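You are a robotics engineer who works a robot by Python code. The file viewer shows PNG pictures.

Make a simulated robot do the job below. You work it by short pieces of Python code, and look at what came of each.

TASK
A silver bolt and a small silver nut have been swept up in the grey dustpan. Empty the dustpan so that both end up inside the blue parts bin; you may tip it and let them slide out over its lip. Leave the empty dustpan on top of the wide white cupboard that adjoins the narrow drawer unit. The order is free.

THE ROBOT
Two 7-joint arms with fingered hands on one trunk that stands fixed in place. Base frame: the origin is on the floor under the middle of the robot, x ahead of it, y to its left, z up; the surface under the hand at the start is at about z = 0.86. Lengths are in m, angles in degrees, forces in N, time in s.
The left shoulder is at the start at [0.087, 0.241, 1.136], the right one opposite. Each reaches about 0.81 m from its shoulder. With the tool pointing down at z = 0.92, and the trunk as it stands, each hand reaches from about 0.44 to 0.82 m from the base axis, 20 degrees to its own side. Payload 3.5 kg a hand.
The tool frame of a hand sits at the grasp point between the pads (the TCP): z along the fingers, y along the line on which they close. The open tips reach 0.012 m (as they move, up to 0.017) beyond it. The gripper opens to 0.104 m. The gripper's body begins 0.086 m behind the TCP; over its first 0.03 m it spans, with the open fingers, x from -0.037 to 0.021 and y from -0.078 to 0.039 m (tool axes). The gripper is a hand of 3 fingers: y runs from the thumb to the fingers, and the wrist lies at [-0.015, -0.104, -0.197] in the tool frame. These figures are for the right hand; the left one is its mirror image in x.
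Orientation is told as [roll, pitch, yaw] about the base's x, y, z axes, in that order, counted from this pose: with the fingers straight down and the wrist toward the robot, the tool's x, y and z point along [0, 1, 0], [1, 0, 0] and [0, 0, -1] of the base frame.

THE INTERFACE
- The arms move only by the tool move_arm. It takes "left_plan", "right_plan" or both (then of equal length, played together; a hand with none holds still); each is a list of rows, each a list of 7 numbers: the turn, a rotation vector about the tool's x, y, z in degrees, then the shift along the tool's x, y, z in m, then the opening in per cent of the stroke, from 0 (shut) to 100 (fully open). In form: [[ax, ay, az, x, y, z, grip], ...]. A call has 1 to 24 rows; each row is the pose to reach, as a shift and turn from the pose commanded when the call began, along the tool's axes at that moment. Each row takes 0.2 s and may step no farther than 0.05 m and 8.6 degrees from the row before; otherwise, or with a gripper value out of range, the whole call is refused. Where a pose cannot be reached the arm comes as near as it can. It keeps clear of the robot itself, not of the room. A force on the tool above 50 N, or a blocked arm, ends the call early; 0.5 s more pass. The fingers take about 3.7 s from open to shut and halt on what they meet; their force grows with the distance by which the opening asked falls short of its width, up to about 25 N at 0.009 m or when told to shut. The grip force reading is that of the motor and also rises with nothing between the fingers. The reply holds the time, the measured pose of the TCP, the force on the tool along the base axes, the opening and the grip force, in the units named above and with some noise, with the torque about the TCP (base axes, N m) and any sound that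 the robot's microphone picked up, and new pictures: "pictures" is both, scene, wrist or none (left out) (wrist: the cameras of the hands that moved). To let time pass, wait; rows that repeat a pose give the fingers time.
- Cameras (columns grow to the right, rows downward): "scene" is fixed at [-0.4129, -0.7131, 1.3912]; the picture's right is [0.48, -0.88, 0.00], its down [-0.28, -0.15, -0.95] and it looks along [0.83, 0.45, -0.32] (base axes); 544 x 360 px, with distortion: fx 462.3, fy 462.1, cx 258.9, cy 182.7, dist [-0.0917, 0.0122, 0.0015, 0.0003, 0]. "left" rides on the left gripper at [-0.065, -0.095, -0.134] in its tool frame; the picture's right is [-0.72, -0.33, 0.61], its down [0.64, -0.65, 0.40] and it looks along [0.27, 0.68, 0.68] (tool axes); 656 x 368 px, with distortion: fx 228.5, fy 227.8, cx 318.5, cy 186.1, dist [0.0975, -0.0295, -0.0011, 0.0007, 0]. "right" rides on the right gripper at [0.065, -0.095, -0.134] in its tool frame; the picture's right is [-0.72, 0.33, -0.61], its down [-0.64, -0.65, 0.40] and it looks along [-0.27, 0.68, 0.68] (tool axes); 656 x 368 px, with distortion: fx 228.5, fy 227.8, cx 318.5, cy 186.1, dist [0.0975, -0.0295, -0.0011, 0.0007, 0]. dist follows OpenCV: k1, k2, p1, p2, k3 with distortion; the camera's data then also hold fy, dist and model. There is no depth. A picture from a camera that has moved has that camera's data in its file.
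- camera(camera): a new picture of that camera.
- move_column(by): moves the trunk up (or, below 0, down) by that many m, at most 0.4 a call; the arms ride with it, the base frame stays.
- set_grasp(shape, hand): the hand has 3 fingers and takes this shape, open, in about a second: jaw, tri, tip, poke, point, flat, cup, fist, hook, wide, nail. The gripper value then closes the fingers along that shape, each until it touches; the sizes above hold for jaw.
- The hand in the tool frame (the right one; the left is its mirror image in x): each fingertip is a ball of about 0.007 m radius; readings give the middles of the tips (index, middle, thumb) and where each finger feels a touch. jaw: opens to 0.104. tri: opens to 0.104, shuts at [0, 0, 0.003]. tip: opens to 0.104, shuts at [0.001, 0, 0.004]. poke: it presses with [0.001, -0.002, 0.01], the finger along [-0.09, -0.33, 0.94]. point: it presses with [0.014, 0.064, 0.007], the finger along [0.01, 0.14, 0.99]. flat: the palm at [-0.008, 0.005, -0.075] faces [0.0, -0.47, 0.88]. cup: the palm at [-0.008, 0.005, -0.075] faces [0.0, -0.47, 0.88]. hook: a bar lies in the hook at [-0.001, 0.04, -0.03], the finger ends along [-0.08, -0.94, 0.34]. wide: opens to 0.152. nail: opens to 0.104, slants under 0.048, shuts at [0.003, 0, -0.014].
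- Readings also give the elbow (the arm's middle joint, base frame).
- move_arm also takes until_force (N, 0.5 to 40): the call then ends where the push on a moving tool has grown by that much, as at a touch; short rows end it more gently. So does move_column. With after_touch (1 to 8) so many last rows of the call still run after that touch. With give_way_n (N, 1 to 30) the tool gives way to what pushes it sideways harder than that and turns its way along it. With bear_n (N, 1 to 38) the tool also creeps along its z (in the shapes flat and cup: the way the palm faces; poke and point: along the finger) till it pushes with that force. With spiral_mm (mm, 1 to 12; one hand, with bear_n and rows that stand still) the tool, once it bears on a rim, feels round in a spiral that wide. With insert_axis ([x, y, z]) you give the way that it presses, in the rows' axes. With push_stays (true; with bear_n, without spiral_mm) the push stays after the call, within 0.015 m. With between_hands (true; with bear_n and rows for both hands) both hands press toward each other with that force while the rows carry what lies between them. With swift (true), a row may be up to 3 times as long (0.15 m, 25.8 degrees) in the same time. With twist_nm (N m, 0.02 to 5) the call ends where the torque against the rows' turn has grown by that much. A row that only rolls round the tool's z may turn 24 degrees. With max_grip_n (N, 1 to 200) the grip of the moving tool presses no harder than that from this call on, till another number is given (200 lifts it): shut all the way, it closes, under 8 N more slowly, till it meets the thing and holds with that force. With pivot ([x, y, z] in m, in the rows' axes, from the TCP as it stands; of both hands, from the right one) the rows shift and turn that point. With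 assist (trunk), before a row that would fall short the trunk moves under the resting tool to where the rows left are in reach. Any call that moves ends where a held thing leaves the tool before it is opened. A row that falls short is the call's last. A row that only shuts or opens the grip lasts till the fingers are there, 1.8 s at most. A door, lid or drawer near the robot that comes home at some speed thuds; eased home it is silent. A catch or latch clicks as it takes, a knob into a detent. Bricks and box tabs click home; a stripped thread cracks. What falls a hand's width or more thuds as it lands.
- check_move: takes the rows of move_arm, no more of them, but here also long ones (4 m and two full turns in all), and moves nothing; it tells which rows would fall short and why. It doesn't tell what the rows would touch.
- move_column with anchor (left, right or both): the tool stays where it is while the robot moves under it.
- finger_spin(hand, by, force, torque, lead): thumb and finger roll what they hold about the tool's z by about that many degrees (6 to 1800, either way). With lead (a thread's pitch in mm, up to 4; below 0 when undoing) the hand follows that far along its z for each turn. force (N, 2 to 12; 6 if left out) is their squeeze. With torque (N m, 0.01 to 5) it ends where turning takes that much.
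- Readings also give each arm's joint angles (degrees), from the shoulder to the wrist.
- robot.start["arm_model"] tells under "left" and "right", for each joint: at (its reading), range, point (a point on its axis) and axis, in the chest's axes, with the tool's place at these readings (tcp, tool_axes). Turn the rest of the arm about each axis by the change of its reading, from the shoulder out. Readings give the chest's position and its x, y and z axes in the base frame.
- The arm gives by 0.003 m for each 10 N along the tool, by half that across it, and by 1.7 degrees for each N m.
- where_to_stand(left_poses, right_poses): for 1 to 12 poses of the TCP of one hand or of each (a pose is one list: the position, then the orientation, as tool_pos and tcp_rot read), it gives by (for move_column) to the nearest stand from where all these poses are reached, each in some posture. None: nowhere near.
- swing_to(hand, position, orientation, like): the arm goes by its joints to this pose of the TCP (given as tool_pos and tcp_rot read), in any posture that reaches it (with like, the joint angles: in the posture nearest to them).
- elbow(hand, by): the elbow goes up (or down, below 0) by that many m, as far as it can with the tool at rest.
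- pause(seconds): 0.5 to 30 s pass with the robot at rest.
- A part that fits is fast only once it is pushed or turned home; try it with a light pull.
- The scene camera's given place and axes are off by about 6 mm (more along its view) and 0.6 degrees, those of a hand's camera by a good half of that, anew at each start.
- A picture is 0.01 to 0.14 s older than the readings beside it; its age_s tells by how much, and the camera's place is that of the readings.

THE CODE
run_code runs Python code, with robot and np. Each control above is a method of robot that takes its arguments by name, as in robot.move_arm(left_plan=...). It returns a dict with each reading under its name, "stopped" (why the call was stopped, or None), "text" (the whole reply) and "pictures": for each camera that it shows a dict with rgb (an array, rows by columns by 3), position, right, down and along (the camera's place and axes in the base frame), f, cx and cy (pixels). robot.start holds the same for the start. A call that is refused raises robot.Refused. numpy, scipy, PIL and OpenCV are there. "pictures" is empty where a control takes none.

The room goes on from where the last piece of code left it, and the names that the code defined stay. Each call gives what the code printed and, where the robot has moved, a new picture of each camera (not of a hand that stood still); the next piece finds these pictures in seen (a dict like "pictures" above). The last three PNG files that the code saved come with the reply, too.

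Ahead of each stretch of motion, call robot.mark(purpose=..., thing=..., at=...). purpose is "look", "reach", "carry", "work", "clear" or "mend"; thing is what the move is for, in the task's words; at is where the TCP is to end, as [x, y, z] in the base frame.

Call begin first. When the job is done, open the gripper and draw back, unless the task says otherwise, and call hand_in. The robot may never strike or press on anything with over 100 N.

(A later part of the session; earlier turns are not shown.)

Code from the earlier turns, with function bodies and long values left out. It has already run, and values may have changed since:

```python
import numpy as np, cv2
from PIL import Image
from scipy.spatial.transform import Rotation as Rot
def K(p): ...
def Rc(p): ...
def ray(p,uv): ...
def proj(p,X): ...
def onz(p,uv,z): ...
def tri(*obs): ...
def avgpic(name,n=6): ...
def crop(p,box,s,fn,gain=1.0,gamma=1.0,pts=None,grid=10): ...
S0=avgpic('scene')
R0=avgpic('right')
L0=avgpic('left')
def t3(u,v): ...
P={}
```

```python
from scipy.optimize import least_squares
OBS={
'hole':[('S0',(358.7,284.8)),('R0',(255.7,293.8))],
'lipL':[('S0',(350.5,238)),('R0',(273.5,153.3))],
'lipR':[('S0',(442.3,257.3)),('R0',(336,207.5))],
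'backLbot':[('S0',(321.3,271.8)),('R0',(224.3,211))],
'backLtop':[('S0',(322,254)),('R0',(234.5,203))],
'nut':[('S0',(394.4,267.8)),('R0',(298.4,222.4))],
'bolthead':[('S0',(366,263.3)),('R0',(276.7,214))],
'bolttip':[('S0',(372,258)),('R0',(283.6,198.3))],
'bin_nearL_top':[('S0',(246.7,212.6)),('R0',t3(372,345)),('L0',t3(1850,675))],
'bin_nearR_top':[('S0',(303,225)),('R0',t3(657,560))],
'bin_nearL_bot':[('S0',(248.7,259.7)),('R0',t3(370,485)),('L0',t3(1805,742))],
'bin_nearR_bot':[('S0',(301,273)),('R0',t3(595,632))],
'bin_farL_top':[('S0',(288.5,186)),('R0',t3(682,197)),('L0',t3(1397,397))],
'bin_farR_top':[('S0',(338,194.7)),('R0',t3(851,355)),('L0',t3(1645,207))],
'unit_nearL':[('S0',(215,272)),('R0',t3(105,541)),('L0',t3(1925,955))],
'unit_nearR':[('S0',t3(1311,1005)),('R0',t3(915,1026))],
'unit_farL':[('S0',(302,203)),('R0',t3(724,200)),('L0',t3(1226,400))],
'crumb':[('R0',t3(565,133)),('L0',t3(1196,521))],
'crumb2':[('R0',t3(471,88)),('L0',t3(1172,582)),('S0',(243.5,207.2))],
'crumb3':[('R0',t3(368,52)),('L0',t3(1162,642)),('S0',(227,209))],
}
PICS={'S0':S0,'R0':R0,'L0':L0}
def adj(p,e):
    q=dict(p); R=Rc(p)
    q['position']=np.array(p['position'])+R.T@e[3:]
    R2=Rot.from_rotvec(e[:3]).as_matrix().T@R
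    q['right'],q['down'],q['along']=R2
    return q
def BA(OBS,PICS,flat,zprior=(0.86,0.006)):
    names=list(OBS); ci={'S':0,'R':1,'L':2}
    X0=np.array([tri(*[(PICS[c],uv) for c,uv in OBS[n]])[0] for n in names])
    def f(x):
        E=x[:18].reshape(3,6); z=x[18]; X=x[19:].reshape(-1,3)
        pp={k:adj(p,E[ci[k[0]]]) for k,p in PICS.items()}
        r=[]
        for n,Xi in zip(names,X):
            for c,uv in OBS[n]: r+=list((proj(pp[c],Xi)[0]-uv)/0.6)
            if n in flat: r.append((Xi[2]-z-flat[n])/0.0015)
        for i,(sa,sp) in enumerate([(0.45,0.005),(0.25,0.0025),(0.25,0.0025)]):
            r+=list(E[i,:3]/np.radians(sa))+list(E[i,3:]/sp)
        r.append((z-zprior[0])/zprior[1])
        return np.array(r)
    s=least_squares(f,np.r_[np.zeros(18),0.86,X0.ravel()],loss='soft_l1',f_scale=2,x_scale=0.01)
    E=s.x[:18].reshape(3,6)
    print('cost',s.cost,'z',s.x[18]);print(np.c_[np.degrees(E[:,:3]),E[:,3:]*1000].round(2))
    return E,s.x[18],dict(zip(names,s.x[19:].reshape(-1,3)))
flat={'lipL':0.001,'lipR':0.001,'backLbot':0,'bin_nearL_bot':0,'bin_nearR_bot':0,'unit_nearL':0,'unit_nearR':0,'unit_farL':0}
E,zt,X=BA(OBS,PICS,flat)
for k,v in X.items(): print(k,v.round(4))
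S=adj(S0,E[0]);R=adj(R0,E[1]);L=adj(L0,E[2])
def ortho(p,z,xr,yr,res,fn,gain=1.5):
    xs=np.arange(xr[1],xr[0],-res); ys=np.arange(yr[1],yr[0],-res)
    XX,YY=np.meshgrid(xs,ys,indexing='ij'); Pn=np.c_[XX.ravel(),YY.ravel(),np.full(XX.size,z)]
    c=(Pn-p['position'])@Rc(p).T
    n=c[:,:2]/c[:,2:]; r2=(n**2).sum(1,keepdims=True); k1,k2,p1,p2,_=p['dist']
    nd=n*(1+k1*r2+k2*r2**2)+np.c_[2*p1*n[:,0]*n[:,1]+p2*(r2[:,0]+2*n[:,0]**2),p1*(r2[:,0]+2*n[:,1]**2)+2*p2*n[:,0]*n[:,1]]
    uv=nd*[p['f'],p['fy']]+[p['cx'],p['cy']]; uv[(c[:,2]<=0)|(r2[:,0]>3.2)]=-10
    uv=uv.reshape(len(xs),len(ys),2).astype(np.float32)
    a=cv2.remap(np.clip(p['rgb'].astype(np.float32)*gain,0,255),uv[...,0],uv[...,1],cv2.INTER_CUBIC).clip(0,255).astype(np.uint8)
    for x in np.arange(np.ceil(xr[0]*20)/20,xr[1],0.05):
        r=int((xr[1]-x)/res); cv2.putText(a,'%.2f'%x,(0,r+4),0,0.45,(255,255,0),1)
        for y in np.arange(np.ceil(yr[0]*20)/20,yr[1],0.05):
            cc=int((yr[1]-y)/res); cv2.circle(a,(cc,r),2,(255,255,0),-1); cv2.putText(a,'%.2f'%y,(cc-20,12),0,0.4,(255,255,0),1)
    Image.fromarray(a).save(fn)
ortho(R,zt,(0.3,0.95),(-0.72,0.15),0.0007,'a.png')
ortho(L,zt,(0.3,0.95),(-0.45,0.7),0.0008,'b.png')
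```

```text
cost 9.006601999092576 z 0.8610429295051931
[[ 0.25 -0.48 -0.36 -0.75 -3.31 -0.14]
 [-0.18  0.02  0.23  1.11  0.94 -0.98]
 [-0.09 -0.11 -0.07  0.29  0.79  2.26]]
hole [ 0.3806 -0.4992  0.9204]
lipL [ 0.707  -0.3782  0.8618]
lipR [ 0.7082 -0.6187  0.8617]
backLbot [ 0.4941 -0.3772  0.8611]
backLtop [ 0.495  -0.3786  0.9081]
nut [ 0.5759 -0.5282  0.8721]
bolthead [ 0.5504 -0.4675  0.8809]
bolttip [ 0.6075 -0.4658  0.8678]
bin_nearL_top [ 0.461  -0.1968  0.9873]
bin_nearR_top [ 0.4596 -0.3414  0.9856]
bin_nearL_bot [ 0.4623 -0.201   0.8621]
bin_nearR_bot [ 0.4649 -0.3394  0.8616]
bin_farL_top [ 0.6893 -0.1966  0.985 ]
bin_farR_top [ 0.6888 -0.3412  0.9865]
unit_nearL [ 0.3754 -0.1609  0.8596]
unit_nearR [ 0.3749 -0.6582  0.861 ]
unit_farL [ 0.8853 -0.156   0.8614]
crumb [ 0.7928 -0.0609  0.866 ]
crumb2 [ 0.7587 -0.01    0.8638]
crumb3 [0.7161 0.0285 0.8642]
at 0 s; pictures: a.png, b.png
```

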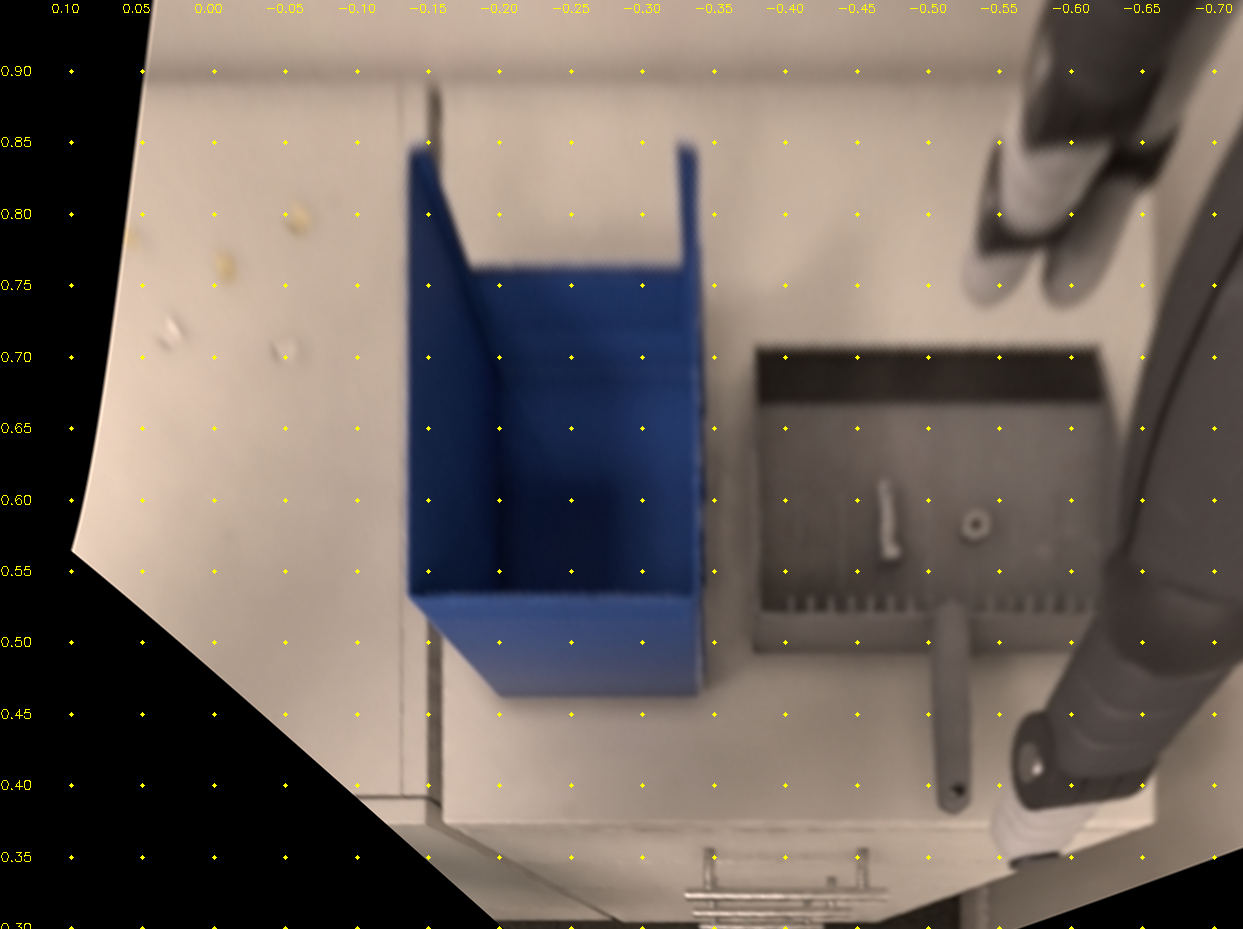

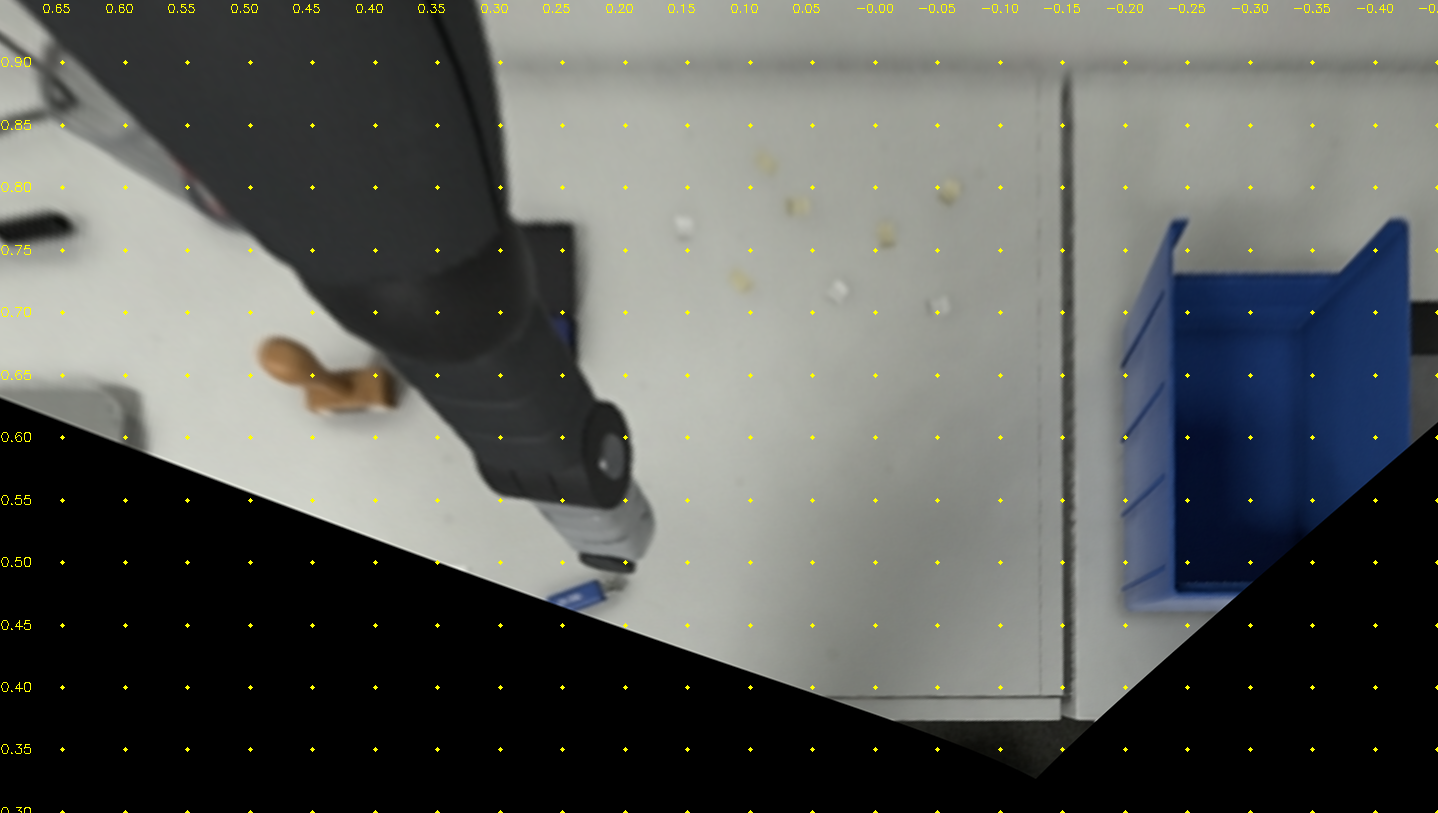

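```python
T0=np.array([[0,1,0],[1,0,0],[0,0,-1.]]).T
def RPY(r,p,y): return Rot.from_euler('xyz',[r,p,y],degrees=True).as_matrix()@T0
def toRPY(R): return Rot.from_matrix(R@T0.T).as_euler('xyz',degrees=True)
cmd={'p':np.array(robot.start['right_tool_pos']),'R':RPY(0,0,0)}
def rows(poses):
    out=[]
    for p,Rm,g in poses:
        out.append([float(v) for v in list(Rot.from_matrix(cmd['R'].T@Rm).as_rotvec(degrees=True))+list(cmd['R'].T@(np.array(p)-cmd['p']))+[g]])
    return out
A=[([0.468,-0.499,1.0],RPY(0,0,-90),55),([0.468,-0.499,0.903],RPY(0,0,-90),55),([0.468,-0.499,1.07],RPY(0,0,-90),0),
([0.52,-0.52,1.07],RPY(0,0,-45),0),([0.565,-0.54,1.07],RPY(0,0,0),0),([0.565,-0.49,1.15],RPY(-30,0,0),0),([0.565,-0.43,1.205],RPY(-50,0,0),0),
([0.55,-0.3,1.08],RPY(0,0,0),0),([0.53,-0.07,1.06],RPY(0,0,0),0),([0.53,-0.07,0.905],RPY(0,0,0),0)]
print(robot.check_move(right_plan=rows(A))['text'])
B=A[:8]+[([0.47,-0.1,1.06],RPY(0,0,-45),0),([0.43,0.0,1.0],RPY(0,0,-90),0),([0.43,0.0,0.905],RPY(0,0,-90),0)]
print(robot.check_move(right_plan=rows(B))['text'])
C=[([0.468,-0.499,1.0],RPY(0,0,90),55),([0.468,-0.499,0.903],RPY(0,0,90),55),([0.468,-0.499,1.07],RPY(0,0,90),0),([0.3,-0.27,1.07],RPY(0,0,90),0),([0.35,-0.27,1.15],Rot.from_euler('y',30,degrees=True).as_matrix()@RPY(0,0,90),0),([0.41,-0.27,1.2],Rot.from_euler('y',50,degrees=True).as_matrix()@RPY(0,0,90),0),([0.43,0.0,1.06],RPY(0,0,90),0),([0.43,0.0,0.905],RPY(0,0,90),0)]
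print(robot.check_move(right_plan=rows(C))['text'])
crop(L0,(290,230,430,368),9,'a.png',gain=1.6)
crop(S0,(130,0,230,100),10,'b.png',gain=1.8)
```

```text
right hand would fall short: row 9, 10 (row 9: joint 2 at its end (1 is at the shoulder); short by 0.035 m and 0.0 degrees; another posture of the arm reaches the last pose; with assist the robot looks for a place from which the rows are in reach)
right fingertips at the last pose, as now bent (base frame): [[0.587, -0.063, 0.902], [0.588, -0.08, 0.901], [0.47, -0.069, 0.903]]
right hand would fall short: row 9, 10, 11 (row 9: joint 2 at its end (1 is at the shoulder); short by 0.059 m and 13.0 degrees; another posture of the arm reaches the last pose; with assist the robot looks for a place from which the rows are in reach)
right fingertips at the last pose, as now bent (base frame): [[0.435, -0.057, 0.902], [0.418, -0.058, 0.901], [0.429, 0.06, 0.903]]
right hand would fall short: row 6 (row 6: joint 5, 6 at its end (1 is at the shoulder); short by 0.023 m and 6.0 degrees; another posture of the arm reaches the last pose; with assist the robot looks for a place from which the rows are in reach)
right fingertips at the last pose, as now bent (base frame): [[0.423, 0.059, 0.902], [0.44, 0.06, 0.901], [0.429, -0.058, 0.903]]
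at 0 s; pictures: scene, a.png, b.png
```

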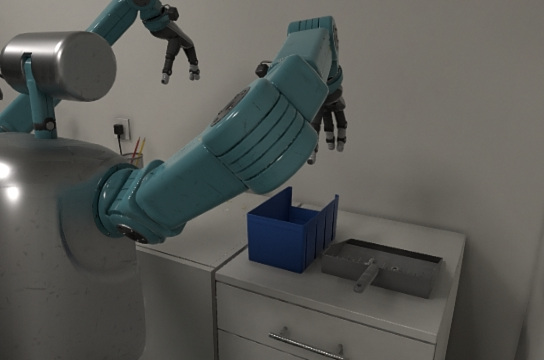

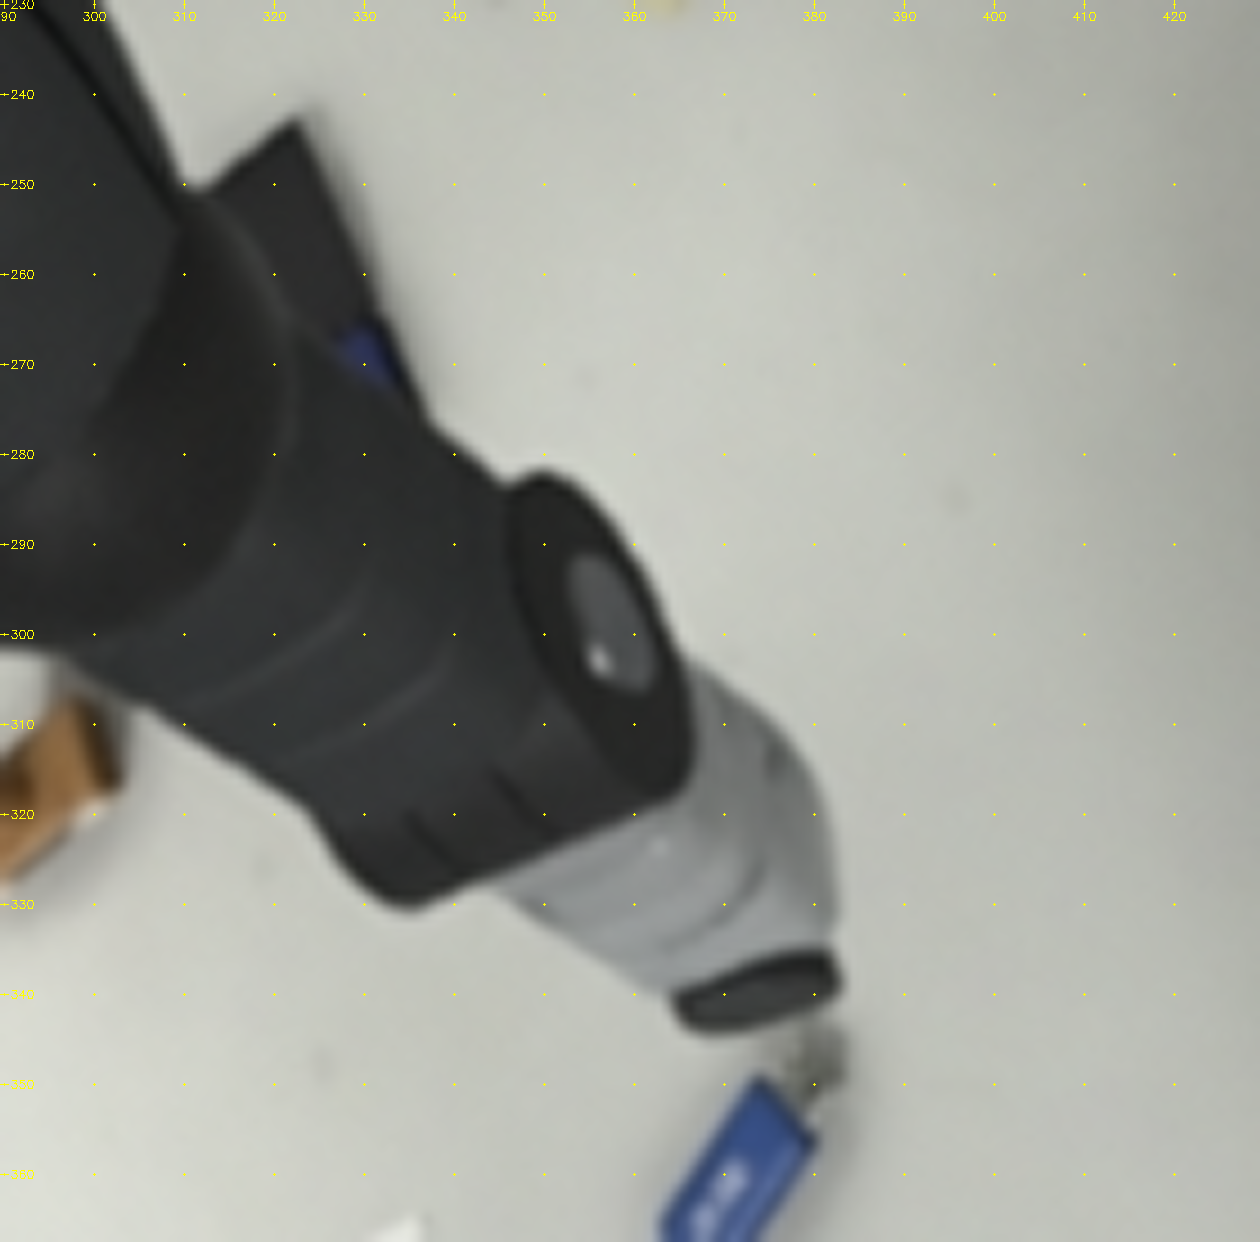

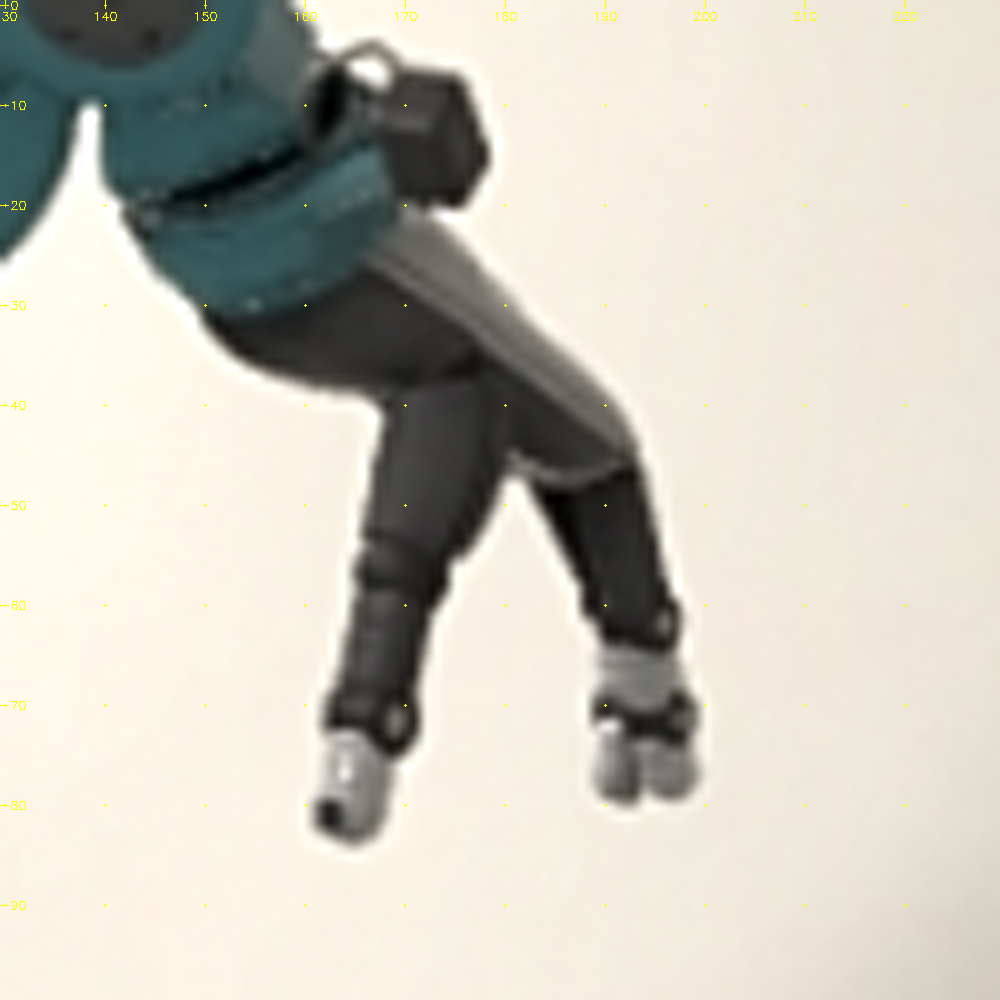

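```python
AM=robot.start['arm_model']['right']
chest={'p':np.array(robot.start['chest position']),'R':np.array(robot.start['chest axes']).T}
def fk(q):
    Rm=np.eye(3);t=np.zeros(3);pts=[]
    for i in range(7):
        pt=np.array(AM['point'][i]);ax=np.array(AM['axis'][i]);ax=ax/np.linalg.norm(ax)
        pts.append(chest['p']+chest['R']@(Rm@pt+t))
        Ri=Rot.from_rotvec(ax*np.radians(q[i]-AM['at'][i])).as_matrix()
        t=t+Rm@(pt-Ri@pt);Rm=Rm@Ri
    return chest['p']+chest['R']@(Rm@np.array(AM['tcp'])+t),chest['R']@Rm@np.array(AM['tool_axes']).T,np.array(pts)
lo,hi=np.array(AM['range']).T
def ik(p,Rm,q0,w=0.0003,ez=None):
    def f(q):
        pp,RR,pts=fk(q)
        r=np.r_[(pp-p)*10,Rot.from_matrix(RR.T@Rm).as_rotvec()*3,(q-q0)*w]
        if ez is not None: r=np.r_[r,(pts[3][2]-ez)*1]
        return r
    s=least_squares(f,np.clip(q0,lo+1e-3,hi-1e-3),bounds=(lo,hi))
    pp,RR,pts=fk(s.x)
    return s.x,np.linalg.norm(pp-p),pts
np.set_printoptions(suppress=True,precision=3,linewidth=160)
print(fk(AM['at']))
for name,path,q0 in [('A',A,AM['at']),('A2',A,[100,60,-60,90,120,-70,-30]),('C',C,AM['at'])]:
    q=np.array(q0,float);print(name)
    for p,Rm,g in path:
        q,e,pts=ik(np.array(p),Rm,q);print(q.round(0),round(e,3),'elbow',pts[3],'wrist',pts[5])
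```

```text
(array([ 0.362, -0.42 ,  1.185]), array([[-0.001,  1.   , -0.001],
       [ 1.   ,  0.001,  0.001],
       [ 0.001, -0.001, -1.   ]]), array([[ 0.087, -0.173,  1.136],
       [ 0.087, -0.24 ,  1.136],
       [ 0.053, -0.313,  1.178],
       [-0.002, -0.485,  1.29 ],
       [ 0.082, -0.484,  1.332],
       [ 0.258, -0.435,  1.382],
       [ 0.291, -0.435,  1.338]]))
A
[-14. 147.  -3. 104. 101. -64. 120.] 0.0 elbow [ 0.22  -0.406  1.352] wrist [ 0.453 -0.395  1.197]
[-29. 146.  -2. 105.  92. -56. 134.] 0.0 elbow [ 0.268 -0.411  1.309] wrist [ 0.453 -0.395  1.1  ]
[ -7. 146.   0. 100. 106. -73. 111.] 0.0 elbow [ 0.192 -0.407  1.367] wrist [ 0.453 -0.395  1.267]
[ -3. 132.   2.  96.  95. -54.  67.] 0.0 elbow [ 0.162 -0.464  1.326] wrist [ 0.435 -0.457  1.267]
[-20. 117.  26.  71. 118. -54.  -7.] 0.0 elbow [ 0.186 -0.503  1.251] wrist [ 0.461 -0.555  1.267]
[ -8. 134.  20.  90.  92. -57.  17.] 0.0 elbow [ 0.185 -0.45   1.332] wrist [ 0.461 -0.404  1.328]
[-10. 147.  26.  96.  81. -69.  26.] 0.0 elbow [ 0.203 -0.394  1.37 ] wrist [ 0.461 -0.289  1.343]
[-17. 131.  34. 107.  98. -51.  47.] 0.0 elbow [ 0.206 -0.456  1.313] wrist [ 0.446 -0.315  1.277]
[-60. 147.  90. 112.  73. -84.  80.] 0.019 elbow [ 0.341 -0.381  1.226] wrist [ 0.418 -0.113  1.253]
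[-66. 147.  69. 117.  55. -68.  94.] 0.027 elbow [ 0.35  -0.382  1.187] wrist [ 0.419 -0.123  1.108]
A2
[ 113.   72.  -93.  104.   62. -115.  113.] 0.0 elbow [ 0.205 -0.519  1.159] wrist [ 0.453 -0.395  1.197]
[ 102.   73.  -98.  105.   57. -103.  121.] 0.0 elbow [ 0.205 -0.52   1.135] wrist [ 0.453 -0.395  1.1  ]
[ 141.   67. -116.  100.   71. -115.  110.] 0.0 elbow [ 0.203 -0.509  1.217] wrist [ 0.453 -0.395  1.267]
[ 142.   75. -115.   96.   69.  -87.   62.] 0.0 elbow [ 0.174 -0.525  1.195] wrist [ 0.435 -0.457  1.267]
[ 132.   72. -106.   71.   96.  -69.   -2.] 0.0 elbow [ 0.194 -0.519  1.19 ] wrist [ 0.461 -0.555  1.267]
[ 142.   63. -109.   90.   69.  -83.   13.] 0.0 elbow [ 0.214 -0.498  1.235] wrist [ 0.461 -0.404  1.328]
[ 146.   50. -113.   96.   60.  -94.   17.] 0.0 elbow [ 0.245 -0.456  1.279] wrist [ 0.461 -0.289  1.343]
[ 135.   61. -106.  107.   83.  -73.   47.] 0.0 elbow [ 0.234 -0.49   1.225] wrist [ 0.446 -0.315  1.277]
[ 131.   26. -103.  107.   80.  -77.   83.] 0.0 elbow [ 0.335 -0.349  1.273] wrist [ 0.426 -0.085  1.257]
[ 114.   25. -112.  112.   57.  -70.   97.] 0.0 elbow [ 0.367 -0.343  1.193] wrist [ 0.426 -0.085  1.102]
C
[  85.   65.  -46.   55.  107. -115.  -90.] 0.0 elbow [ 0.234 -0.505  1.115] wrist [ 0.483 -0.603  1.197]
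[  71.   66.  -48.   57.  109. -103.  -98.] 0.0 elbow [ 0.221 -0.507  1.082] wrist [ 0.483 -0.603  1.1  ]
[ 116.   64.  -85.   48.  122. -115.  -92.] 0.0 elbow [ 0.238 -0.5    1.181] wrist [ 0.483 -0.603  1.267]
[121.  88. -80. 131. 136. -84. -40.] 0.0 elbow [ 0.121 -0.541  1.154] wrist [ 0.315 -0.374  1.267]
[ 122.   63.  -85.   95.  151. -105.  -28.] 0.0 elbow [ 0.238 -0.496  1.198] wrist [ 0.462 -0.374  1.313]
[ 126.   47.  -98.   69.  164. -115.  -25.] 0.021 elbow [ 0.293 -0.443  1.228] wrist [ 0.551 -0.369  1.308]
[125.  29. -96. 104. 123. -55. -20.] 0.0 elbow [ 0.342 -0.364  1.245] wrist [ 0.445 -0.104  1.257]
[ 111.   29. -109.  109.  106.  -38.  -18.] 0.0 elbow [ 0.362 -0.361  1.177] wrist [ 0.445 -0.104  1.102]
at 0 s; pictures: none, as the robot has not moved
```

```python
pg=np.array([0.462,-0.499,0.985])
q1,e,pts=ik(pg,RPY(0,0,-90),np.array([125,70,-110,104,55,-103,120.]),ez=1.21);print(q1,e,pts[3])
q0=np.array(AM['at'])
for s in np.linspace(0,1,11):
    p,Rm,pts=fk(q0+(q1-q0)*s);print(round(s,1),p,toRPY(Rm).round(0),pts[3])
# handle outline
for z in (0.91,0.915):
    print(z,[onz(R,uv,z) for uv in [(250.5,302.5),(246.5,296),(258,299),(269,251),(280,254),(277.5,237),(286,241)]])
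ortho(R,0.912,(0.34,0.54),(-0.6,-0.4),0.00025,'a.png',gain=1.8)
ortho(S,0.912,(0.34,0.54),(-0.6,-0.4),0.00025,'b.png',gain=1.8)
# side wall of the room
print(onz(R,t3(705,1030),0),onz(R,t3(660,1100),0),onz(S,t3(1550,1075),0.5))
o,d=ray(S,t3(1590,820));print(o+d*(0.895-o[0])/d[0])
o,d=ray(R,t3(1800,385));print(o+d*(0.895-o[0])/d[0])
```

```text
[ 143.179   68.903 -133.294  106.449   70.946 -102.636  119.502] 1.2869822487820178e-05 [ 0.195 -0.514  1.208]
0.0 [ 0.362 -0.42   1.185] [0. 0. 0.] [-0.002 -0.485  1.29 ]
0.1 [ 0.357 -0.449  1.15 ] [ 10.   4. -12.] [-0.004 -0.505  1.252]
0.2 [ 0.36  -0.464  1.11 ] [ 17.  10. -21.] [ 0.004 -0.521  1.216]
0.3 [ 0.368 -0.466  1.07 ] [ 21.  17. -28.] [ 0.021 -0.532  1.185]
0.4 [ 0.382 -0.46   1.033] [ 22.  24. -35.] [ 0.046 -0.54   1.161]
0.5 [ 0.397 -0.449  1.002] [ 18.  30. -43.] [ 0.074 -0.543  1.146]
0.6 [ 0.412 -0.44   0.978] [ 12.  32. -53.] [ 0.105 -0.543  1.141]
0.7 [ 0.427 -0.438  0.962] [  5.  29. -63.] [ 0.135 -0.54   1.145]
0.8 [ 0.441 -0.446  0.956] [ -0.  23. -73.] [ 0.162 -0.533  1.159]
0.9 [ 0.453 -0.466  0.962] [ -2.  12. -81.] [ 0.182 -0.525  1.18 ]
1.0 [ 0.462 -0.499  0.985] [ -0.  -0. -90.] [ 0.195 -0.514  1.208]
0.91 [array([ 0.369, -0.502,  0.91 ]), array([ 0.374, -0.49 ,  0.91 ]), array([ 0.379, -0.511,  0.91 ]), array([ 0.457, -0.486,  0.91 ]), array([ 0.465, -0.509,  0.91 ]), array([ 0.491, -0.487,  0.91 ]), array([ 0.495, -0.508,  0.91 ])]
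0.915 [array([ 0.368, -0.5  ,  0.915]), array([ 0.372, -0.489,  0.915]), array([ 0.377, -0.509,  0.915]), array([ 0.455, -0.484,  0.915]), array([ 0.463, -0.507,  0.915]), array([ 0.488, -0.486,  0.915]), array([ 0.492, -0.506,  0.915])]
[ 0.42  -0.851  0.   ] [ 0.326 -0.839  0.   ] [ 0.899 -0.854  0.5  ]
[ 0.895 -0.837  0.781]
[ 0.895 -0.845  1.378]
at 0 s; pictures: a.png, b.png
```

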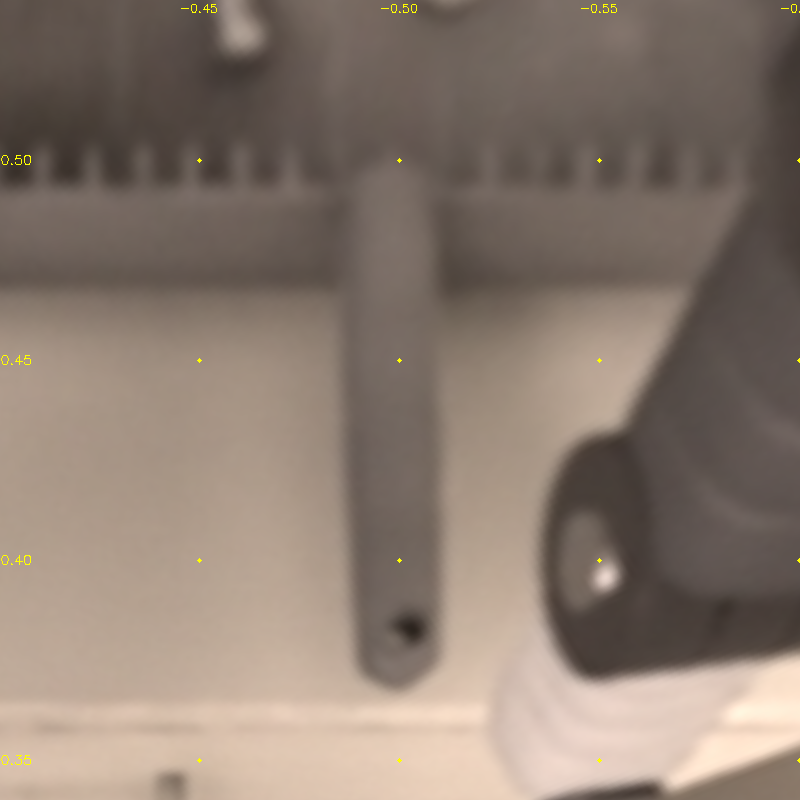

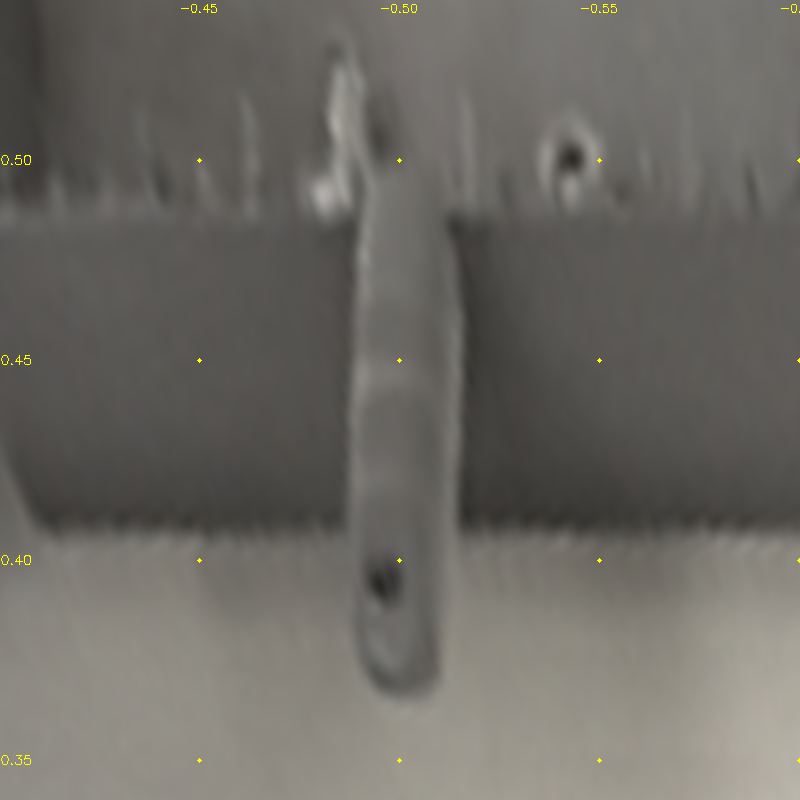

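```python
pg=np.array([0.46,-0.5,1.03])
q1,e,pts=ik(pg,RPY(0,0,-90),np.array([135,70,-120,104,65,-108,115.]),ez=1.215);print(q1,e,pts[3])
robot.mark(purpose='reach',thing='grey dustpan',at=[0.468,-0.499,0.905])
r=robot.swing_to(hand='right',position=pg.tolist(),orientation=[0,0,-90],like=[float(v) for v in q1])
print(r['text'])
cmd={'p':pg.copy(),'R':RPY(0,0,-90)}
```

```text
[ 145.292   69.069 -127.465  104.735   72.214 -108.913  114.782] 5.898026981247677e-06 [ 0.192 -0.514  1.214]
time: 3.7
left_tool_pos: [0.4999, 0.009, 1.2868]
left_tcp_rot: [0.0, 0.1, 0.1]
left_force: [-0.8, 0.5, 1.0]
left_torque: [-0.01, 0.0, 0.0]
left_gripper_width: 0.1037
left_grip_force: 0.1
left_shape: jaw
left_fingertips: [[-0.0055, 0.058, 0.0035], [0.011, 0.0589, 0.0046], [-0.0005, -0.0584, 0.002]]
left_joint angles: [132.2, 3.2, -60.3, 68.2, 72.6, -114.7, 59.8]
left_elbow: [0.3373, 0.2325, 1.305]
right_tool_pos: [0.4605, -0.5008, 1.0302]
right_tcp_rot: [0.1, 0.0, -89.9]
right_force: [0.3, 0.0, 0.4]
right_torque: [-0.02, 0.02, -0.02]
right_gripper_width: 0.104
right_grip_force: 0.0
right_shape: jaw
right_fingertips: [[0.006, 0.0579, 0.0034], [-0.0113, 0.0592, 0.0038], [0.0001, -0.0587, 0.0013]]
right_joint angles: [143.7, 69.5, -125.2, 104.6, 71.6, -109.5, 114.3]
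right_elbow: [0.1897, -0.5162, 1.2114]
trunk travel left (down, up): [-0.234, 0.52]
chest position: [0.0679, -0.0, 1.1392]
chest axes: [[0.9824, 0.0, -0.1868], [0.0, 1.0, 0.0], [0.1868, 0.0, 0.9824]]
at 4 s; pictures: scene, right
```

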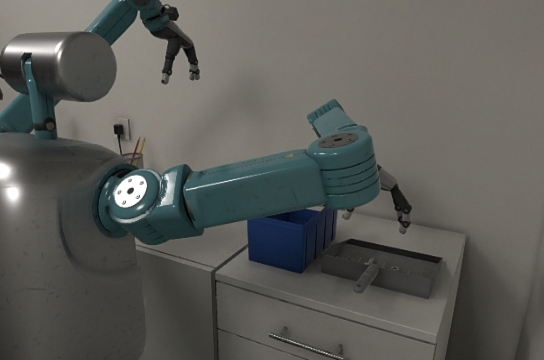

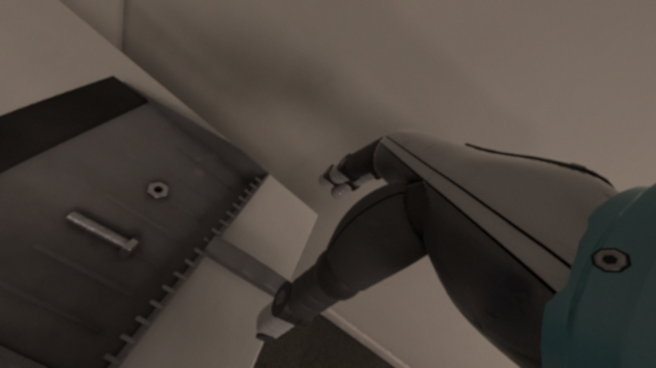

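```python
R1=avgpic('right');S1=avgpic('scene',4)
crop(R1,(180,160,330,320),8,'a.png',gain=2.2)
crop(R1,(50,60,200,270),6,'b.png',gain=2.2)
crop(S1,(330,180,430,250),10,'c.png',gain=1.8)
rr=r
tips=np.array(r['right_tool_pos'])+np.array(r['right_fingertips'])@RPY(*r['right_tcp_rot']).T
print(tips,proj(S,tips),proj(adj(R1,E[1]),tips),proj(R1,tips))
```

```text
[[ 0.467 -0.559  1.027]
 [ 0.449 -0.56   1.026]
 [ 0.46  -0.442  1.029]] [[404.235 225.926]
 [402.968 229.34 ]
 [347.7   215.233]] [[327.073 177.658]
 [340.001 188.575]
 [276.393 309.672]] [[328.418 179.366]
 [341.333 190.36 ]
 [277.501 313.094]]
at 4 s; pictures: a.png, b.png, c.png
```

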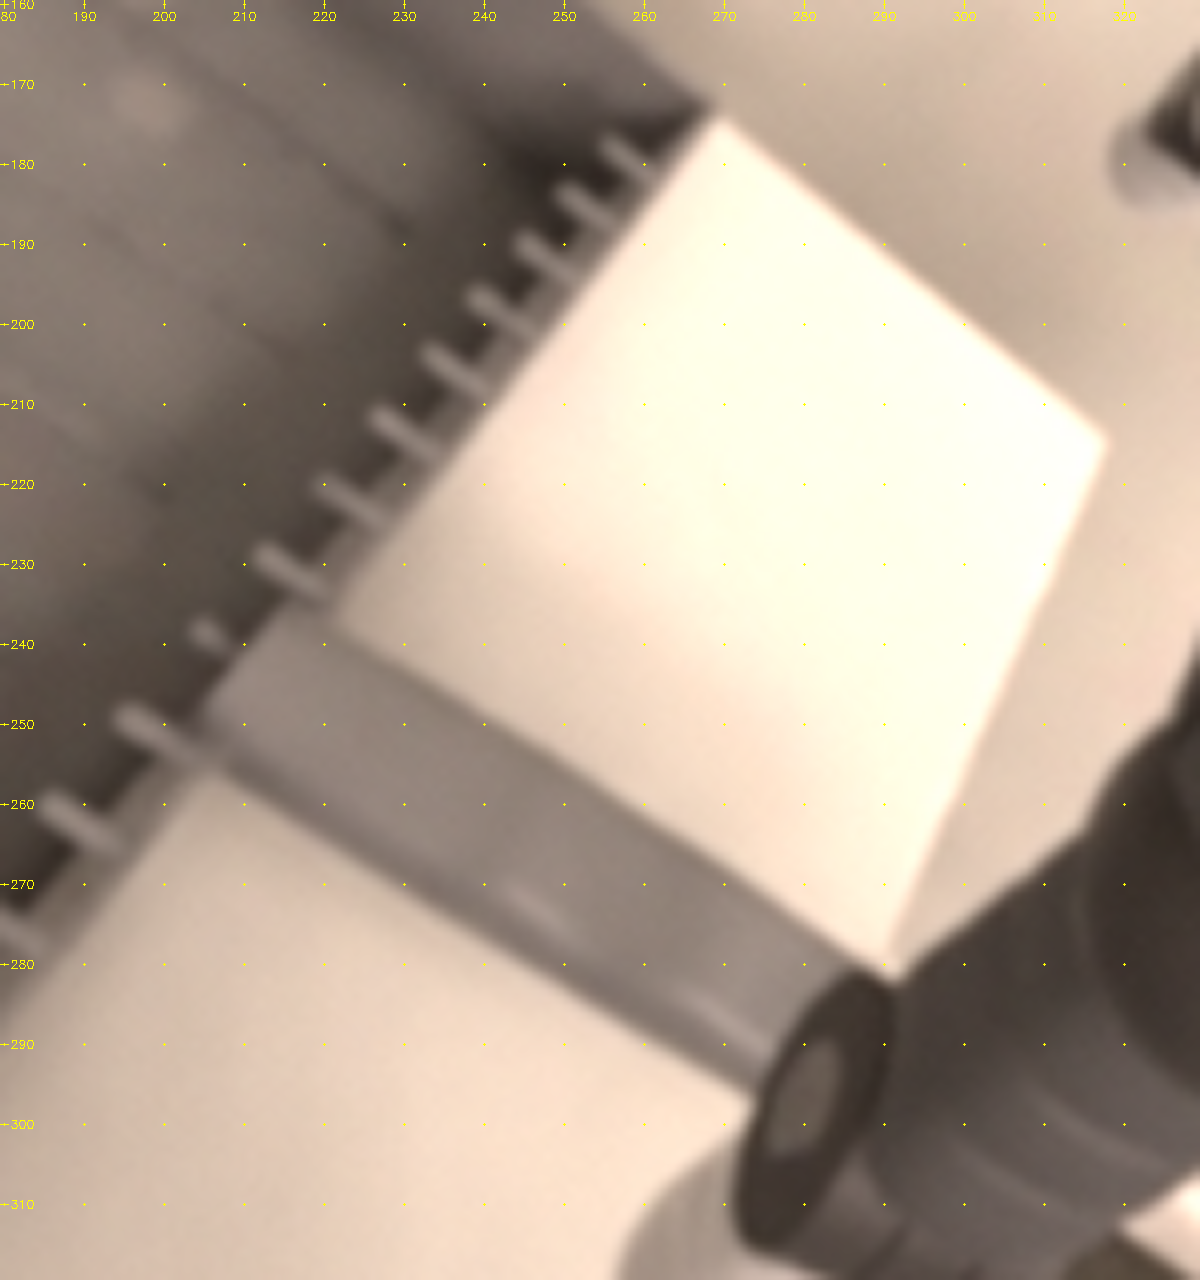

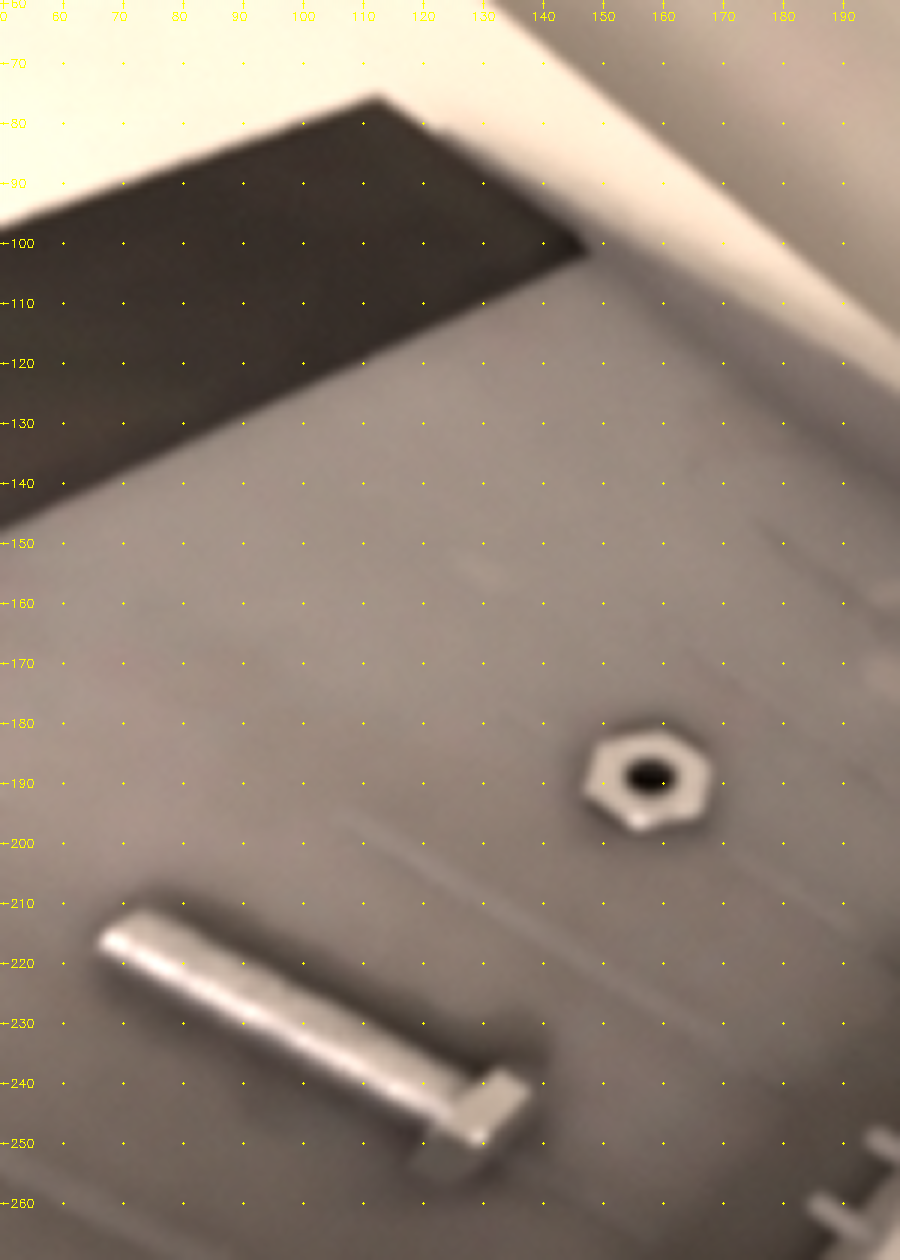

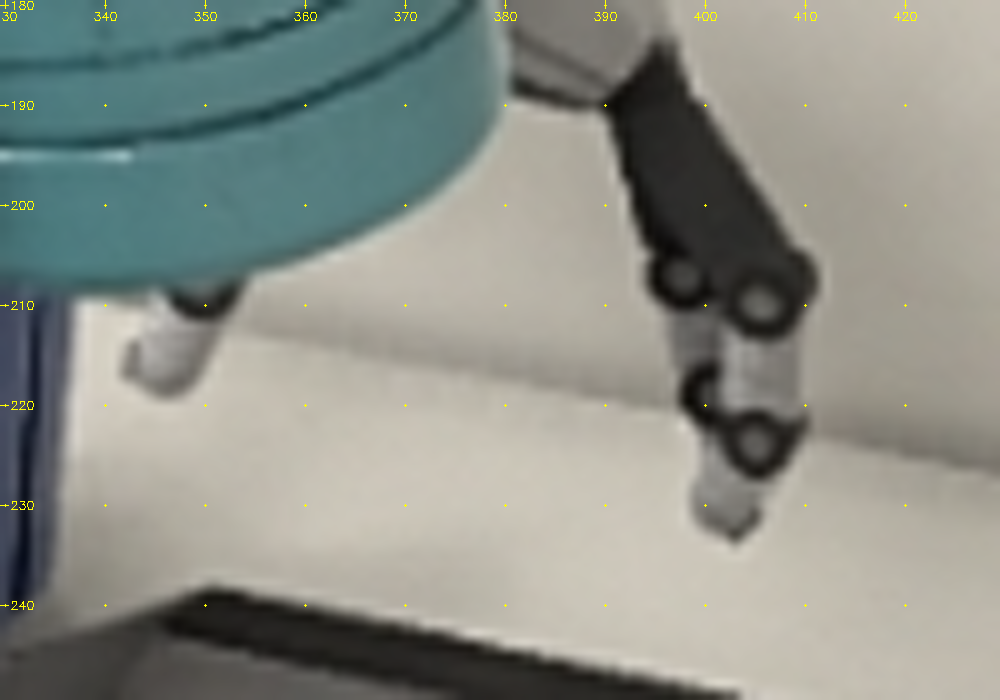

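```python
PICS['R1']=R1
OBS['nut'].append(('R1',(157.8,188.7)))
OBS['lipR'].append(('R1',(112.5,74.7)))
OBS['unit_nearR'].append(('R1',(318,214.3)))
OBS['bolttip'].append(('R1',(69,214)))
E,zt,X=BA(OBS,PICS,flat)
for k,v in X.items(): print(k,v.round(4).tolist())
S=adj(S0,E[0]);R=adj(R0,E[1]);L=adj(L0,E[2]);Ra=adj(R1,E[1])
sil=[(Ra,(230,243.3)),(Ra,(250,255.3)),(Ra,(270,267.7)),(Ra,(285,277.3)),(Ra,(215,262)),(Ra,(235,274.3)),(Ra,(255,286.5)),(Ra,(270,295.5)),
(R,(269,251)),(R,(260,268.5)),(R,(250,288)),(R,(280,254.5)),(R,(270,275.5)),(R,(260.5,295)),
(S,(365,267.7)),(S,(359.5,275)),(S,(354.5,284)),(S,(378,272)),(S,(371.5,281.5)),(S,(365.5,287.5))]
def fh(x,n):
    y0,z0,sy,sz,a,b=x;res=[]
    for p,uv in sil:
        o,d=ray(p,uv);ax=np.array([1,sy,sz]);nn=np.cross(d,ax);nn/=np.linalg.norm(nn)
        dist=abs((np.array([0.465,y0,z0])-o)@nn)
        res.append((dist-(abs(a*nn[1])**n+abs(b*nn[2])**n)**(1/n))*1000/(1.5 if p is S else 1))
    return res+[sy*100]
for n in (2,1.33,1):
    s=least_squares(fh,[-0.499,0.906,0,-0.05,0.011,0.008],args=(n,));print(n,s.x.round(4).tolist(),np.round(s.fun,1))
print(onz(Ra,(221,236.5),0.905),onz(Ra,(206,256),0.905))
```

```text
cost 11.549521824213159 z 0.8589879405113853
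[[ 0.29 -0.45 -0.45  0.33 -2.71 -1.61]
 [-0.05  0.12  0.2   2.05 -0.24  0.83]
 [-0.02 -0.3  -0.16 -0.81 -0.31  3.35]]
hole [0.3846, -0.5004, 0.9189]
lipL [0.7134, -0.3786, 0.8599]
lipR [0.7162, -0.6205, 0.8595]
backLbot [0.4988, -0.3778, 0.8591]
backLtop [0.4995, -0.3792, 0.9065]
nut [0.5818, -0.5293, 0.8699]
bolthead [0.5554, -0.4685, 0.8793]
bolttip [0.6114, -0.4675, 0.8673]
bin_nearL_top [0.4648, -0.1967, 0.9862]
bin_nearR_top [0.4636, -0.3418, 0.9844]
bin_nearL_bot [0.4665, -0.2008, 0.8601]
bin_nearR_bot [0.4694, -0.3398, 0.8596]
bin_farL_top [0.6942, -0.1962, 0.9842]
bin_farR_top [0.6939, -0.3414, 0.9857]
unit_nearL [0.3792, -0.1607, 0.8576]
unit_nearR [0.3794, -0.6601, 0.8586]
unit_farL [0.8926, -0.1551, 0.8595]
crumb [0.7987, -0.0596, 0.8646]
crumb2 [0.7644, -0.0084, 0.8621]
crumb3 [0.7215, 0.0302, 0.8624]
2 [-0.4991, 0.9034, 0.007, -0.0989, 0.0104, 0.0175] [-0.7 -0.5 -0.4 -0.5  0.6  1.1  1.3  1.3 -1.6 -1.5 -1.5  1.1  0.6 -0.2  1.3  0.8 -1.6  0.6  1.1 -0.7  0.7]
1.33 [-0.499, 0.9034, 0.007, -0.0984, 0.0095, 0.013] [-0.8 -0.5 -0.4 -0.5  0.6  1.1  1.3  1.3 -1.6 -1.6 -1.6  1.1  0.6 -0.2  1.4  0.8 -1.5  0.6  1.1 -0.6  0.7]
1 [-0.499, 0.9035, 0.007, -0.0982, 0.0087, 0.0097] [-0.8 -0.5 -0.4 -0.5  0.6  1.1  1.3  1.3 -1.6 -1.6 -1.6  1.1  0.5 -0.2  1.4  0.9 -1.5  0.6  1.1 -0.6  0.7]
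[ 0.498 -0.51   0.905] [ 0.498 -0.486  0.905]
at 4 s; pictures: none, as the robot has not moved
```

```python
from scipy.spatial.transform import Slerp
def Rax(a,d): return Rot.from_euler(a,d,degrees=True).as_matrix()
cmd['g']=100
def brief(r):
    print('stopped',r['stopped'])
    print('\n'.join(l for l in r['text'].split('\n') if not l.startswith(('left_','chest axes','trunk travel'))))
def play(poses,**kw):
    r=robot.move_arm(right_plan=rows(poses),**kw)
    if r['stopped'] is None: cmd.update(p=np.array(poses[-1][0],float),R=poses[-1][1],g=poses[-1][2])
    else: cmd.update(p=np.array(r['right_tool_pos']),R=RPY(*r['right_tcp_rot']),g=poses[-1][2])
    brief(r);return r
def ease(s): return 0.5-0.5*np.cos(np.pi*s)
def line(p,Rm,g,n):
    sl=Slerp([0,1],Rot.from_matrix([cmd['R'],Rm]))
    return [(cmd['p']+(np.array(p)-cmd['p'])*ease(i/n),sl(ease(i/n)).as_matrix(),cmd['g']+(g-cmd['g'])*i/n) for i in range(1,n+1)]
Rg=Rax('y',5)@RPY(0,0,-90); pgr=np.array([0.475,-0.499,0.905])
pl=line(pgr,Rg,48,10)
print(robot.check_move(right_plan=rows(pl))['text'])
robot.mark(purpose='reach',thing='grey dustpan',at=pgr.tolist())
r=play(pl)
R2=avgpic('right',4);S2=avgpic('scene',4)
crop(R2,(190,130,430,330),5,'a.png',gain=2.2,grid=20)
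crop(S2,(320,220,430,310),10,'b.png',gain=2)
```

```text
every row is in reach
right fingertips at the last pose, as now bent (base frame): [[0.481, -0.557, 0.901], [0.464, -0.558, 0.902], [0.475, -0.44, 0.903]]
stopped None
time: 6.2
right_tool_pos: [0.4752, -0.4981, 0.9057]
right_tcp_rot: [-4.9, 0.2, -90.1]
right_force: [0.7, -0.3, -0.4]
right_torque: [0.02, -0.01, -0.01]
right_gripper_width: 0.0492
right_grip_force: 0.1
right_shape: jaw
right_fingertips: [[0.0058, 0.0312, 0.0051], [-0.0103, 0.0321, 0.0042], [0.0002, -0.0323, 0.003]]
right_joint angles: [125.0, 64.3, -128.1, 98.8, 68.9, -96.1, 121.2]
right_elbow: [0.2301, -0.5025, 1.1809]
right joints allow a turn about the tool's z of: [100.0, -210.0]
chest position: [0.0678, 0.0001, 1.1393]
at 6 s; pictures: scene, right, a.png, b.png
```

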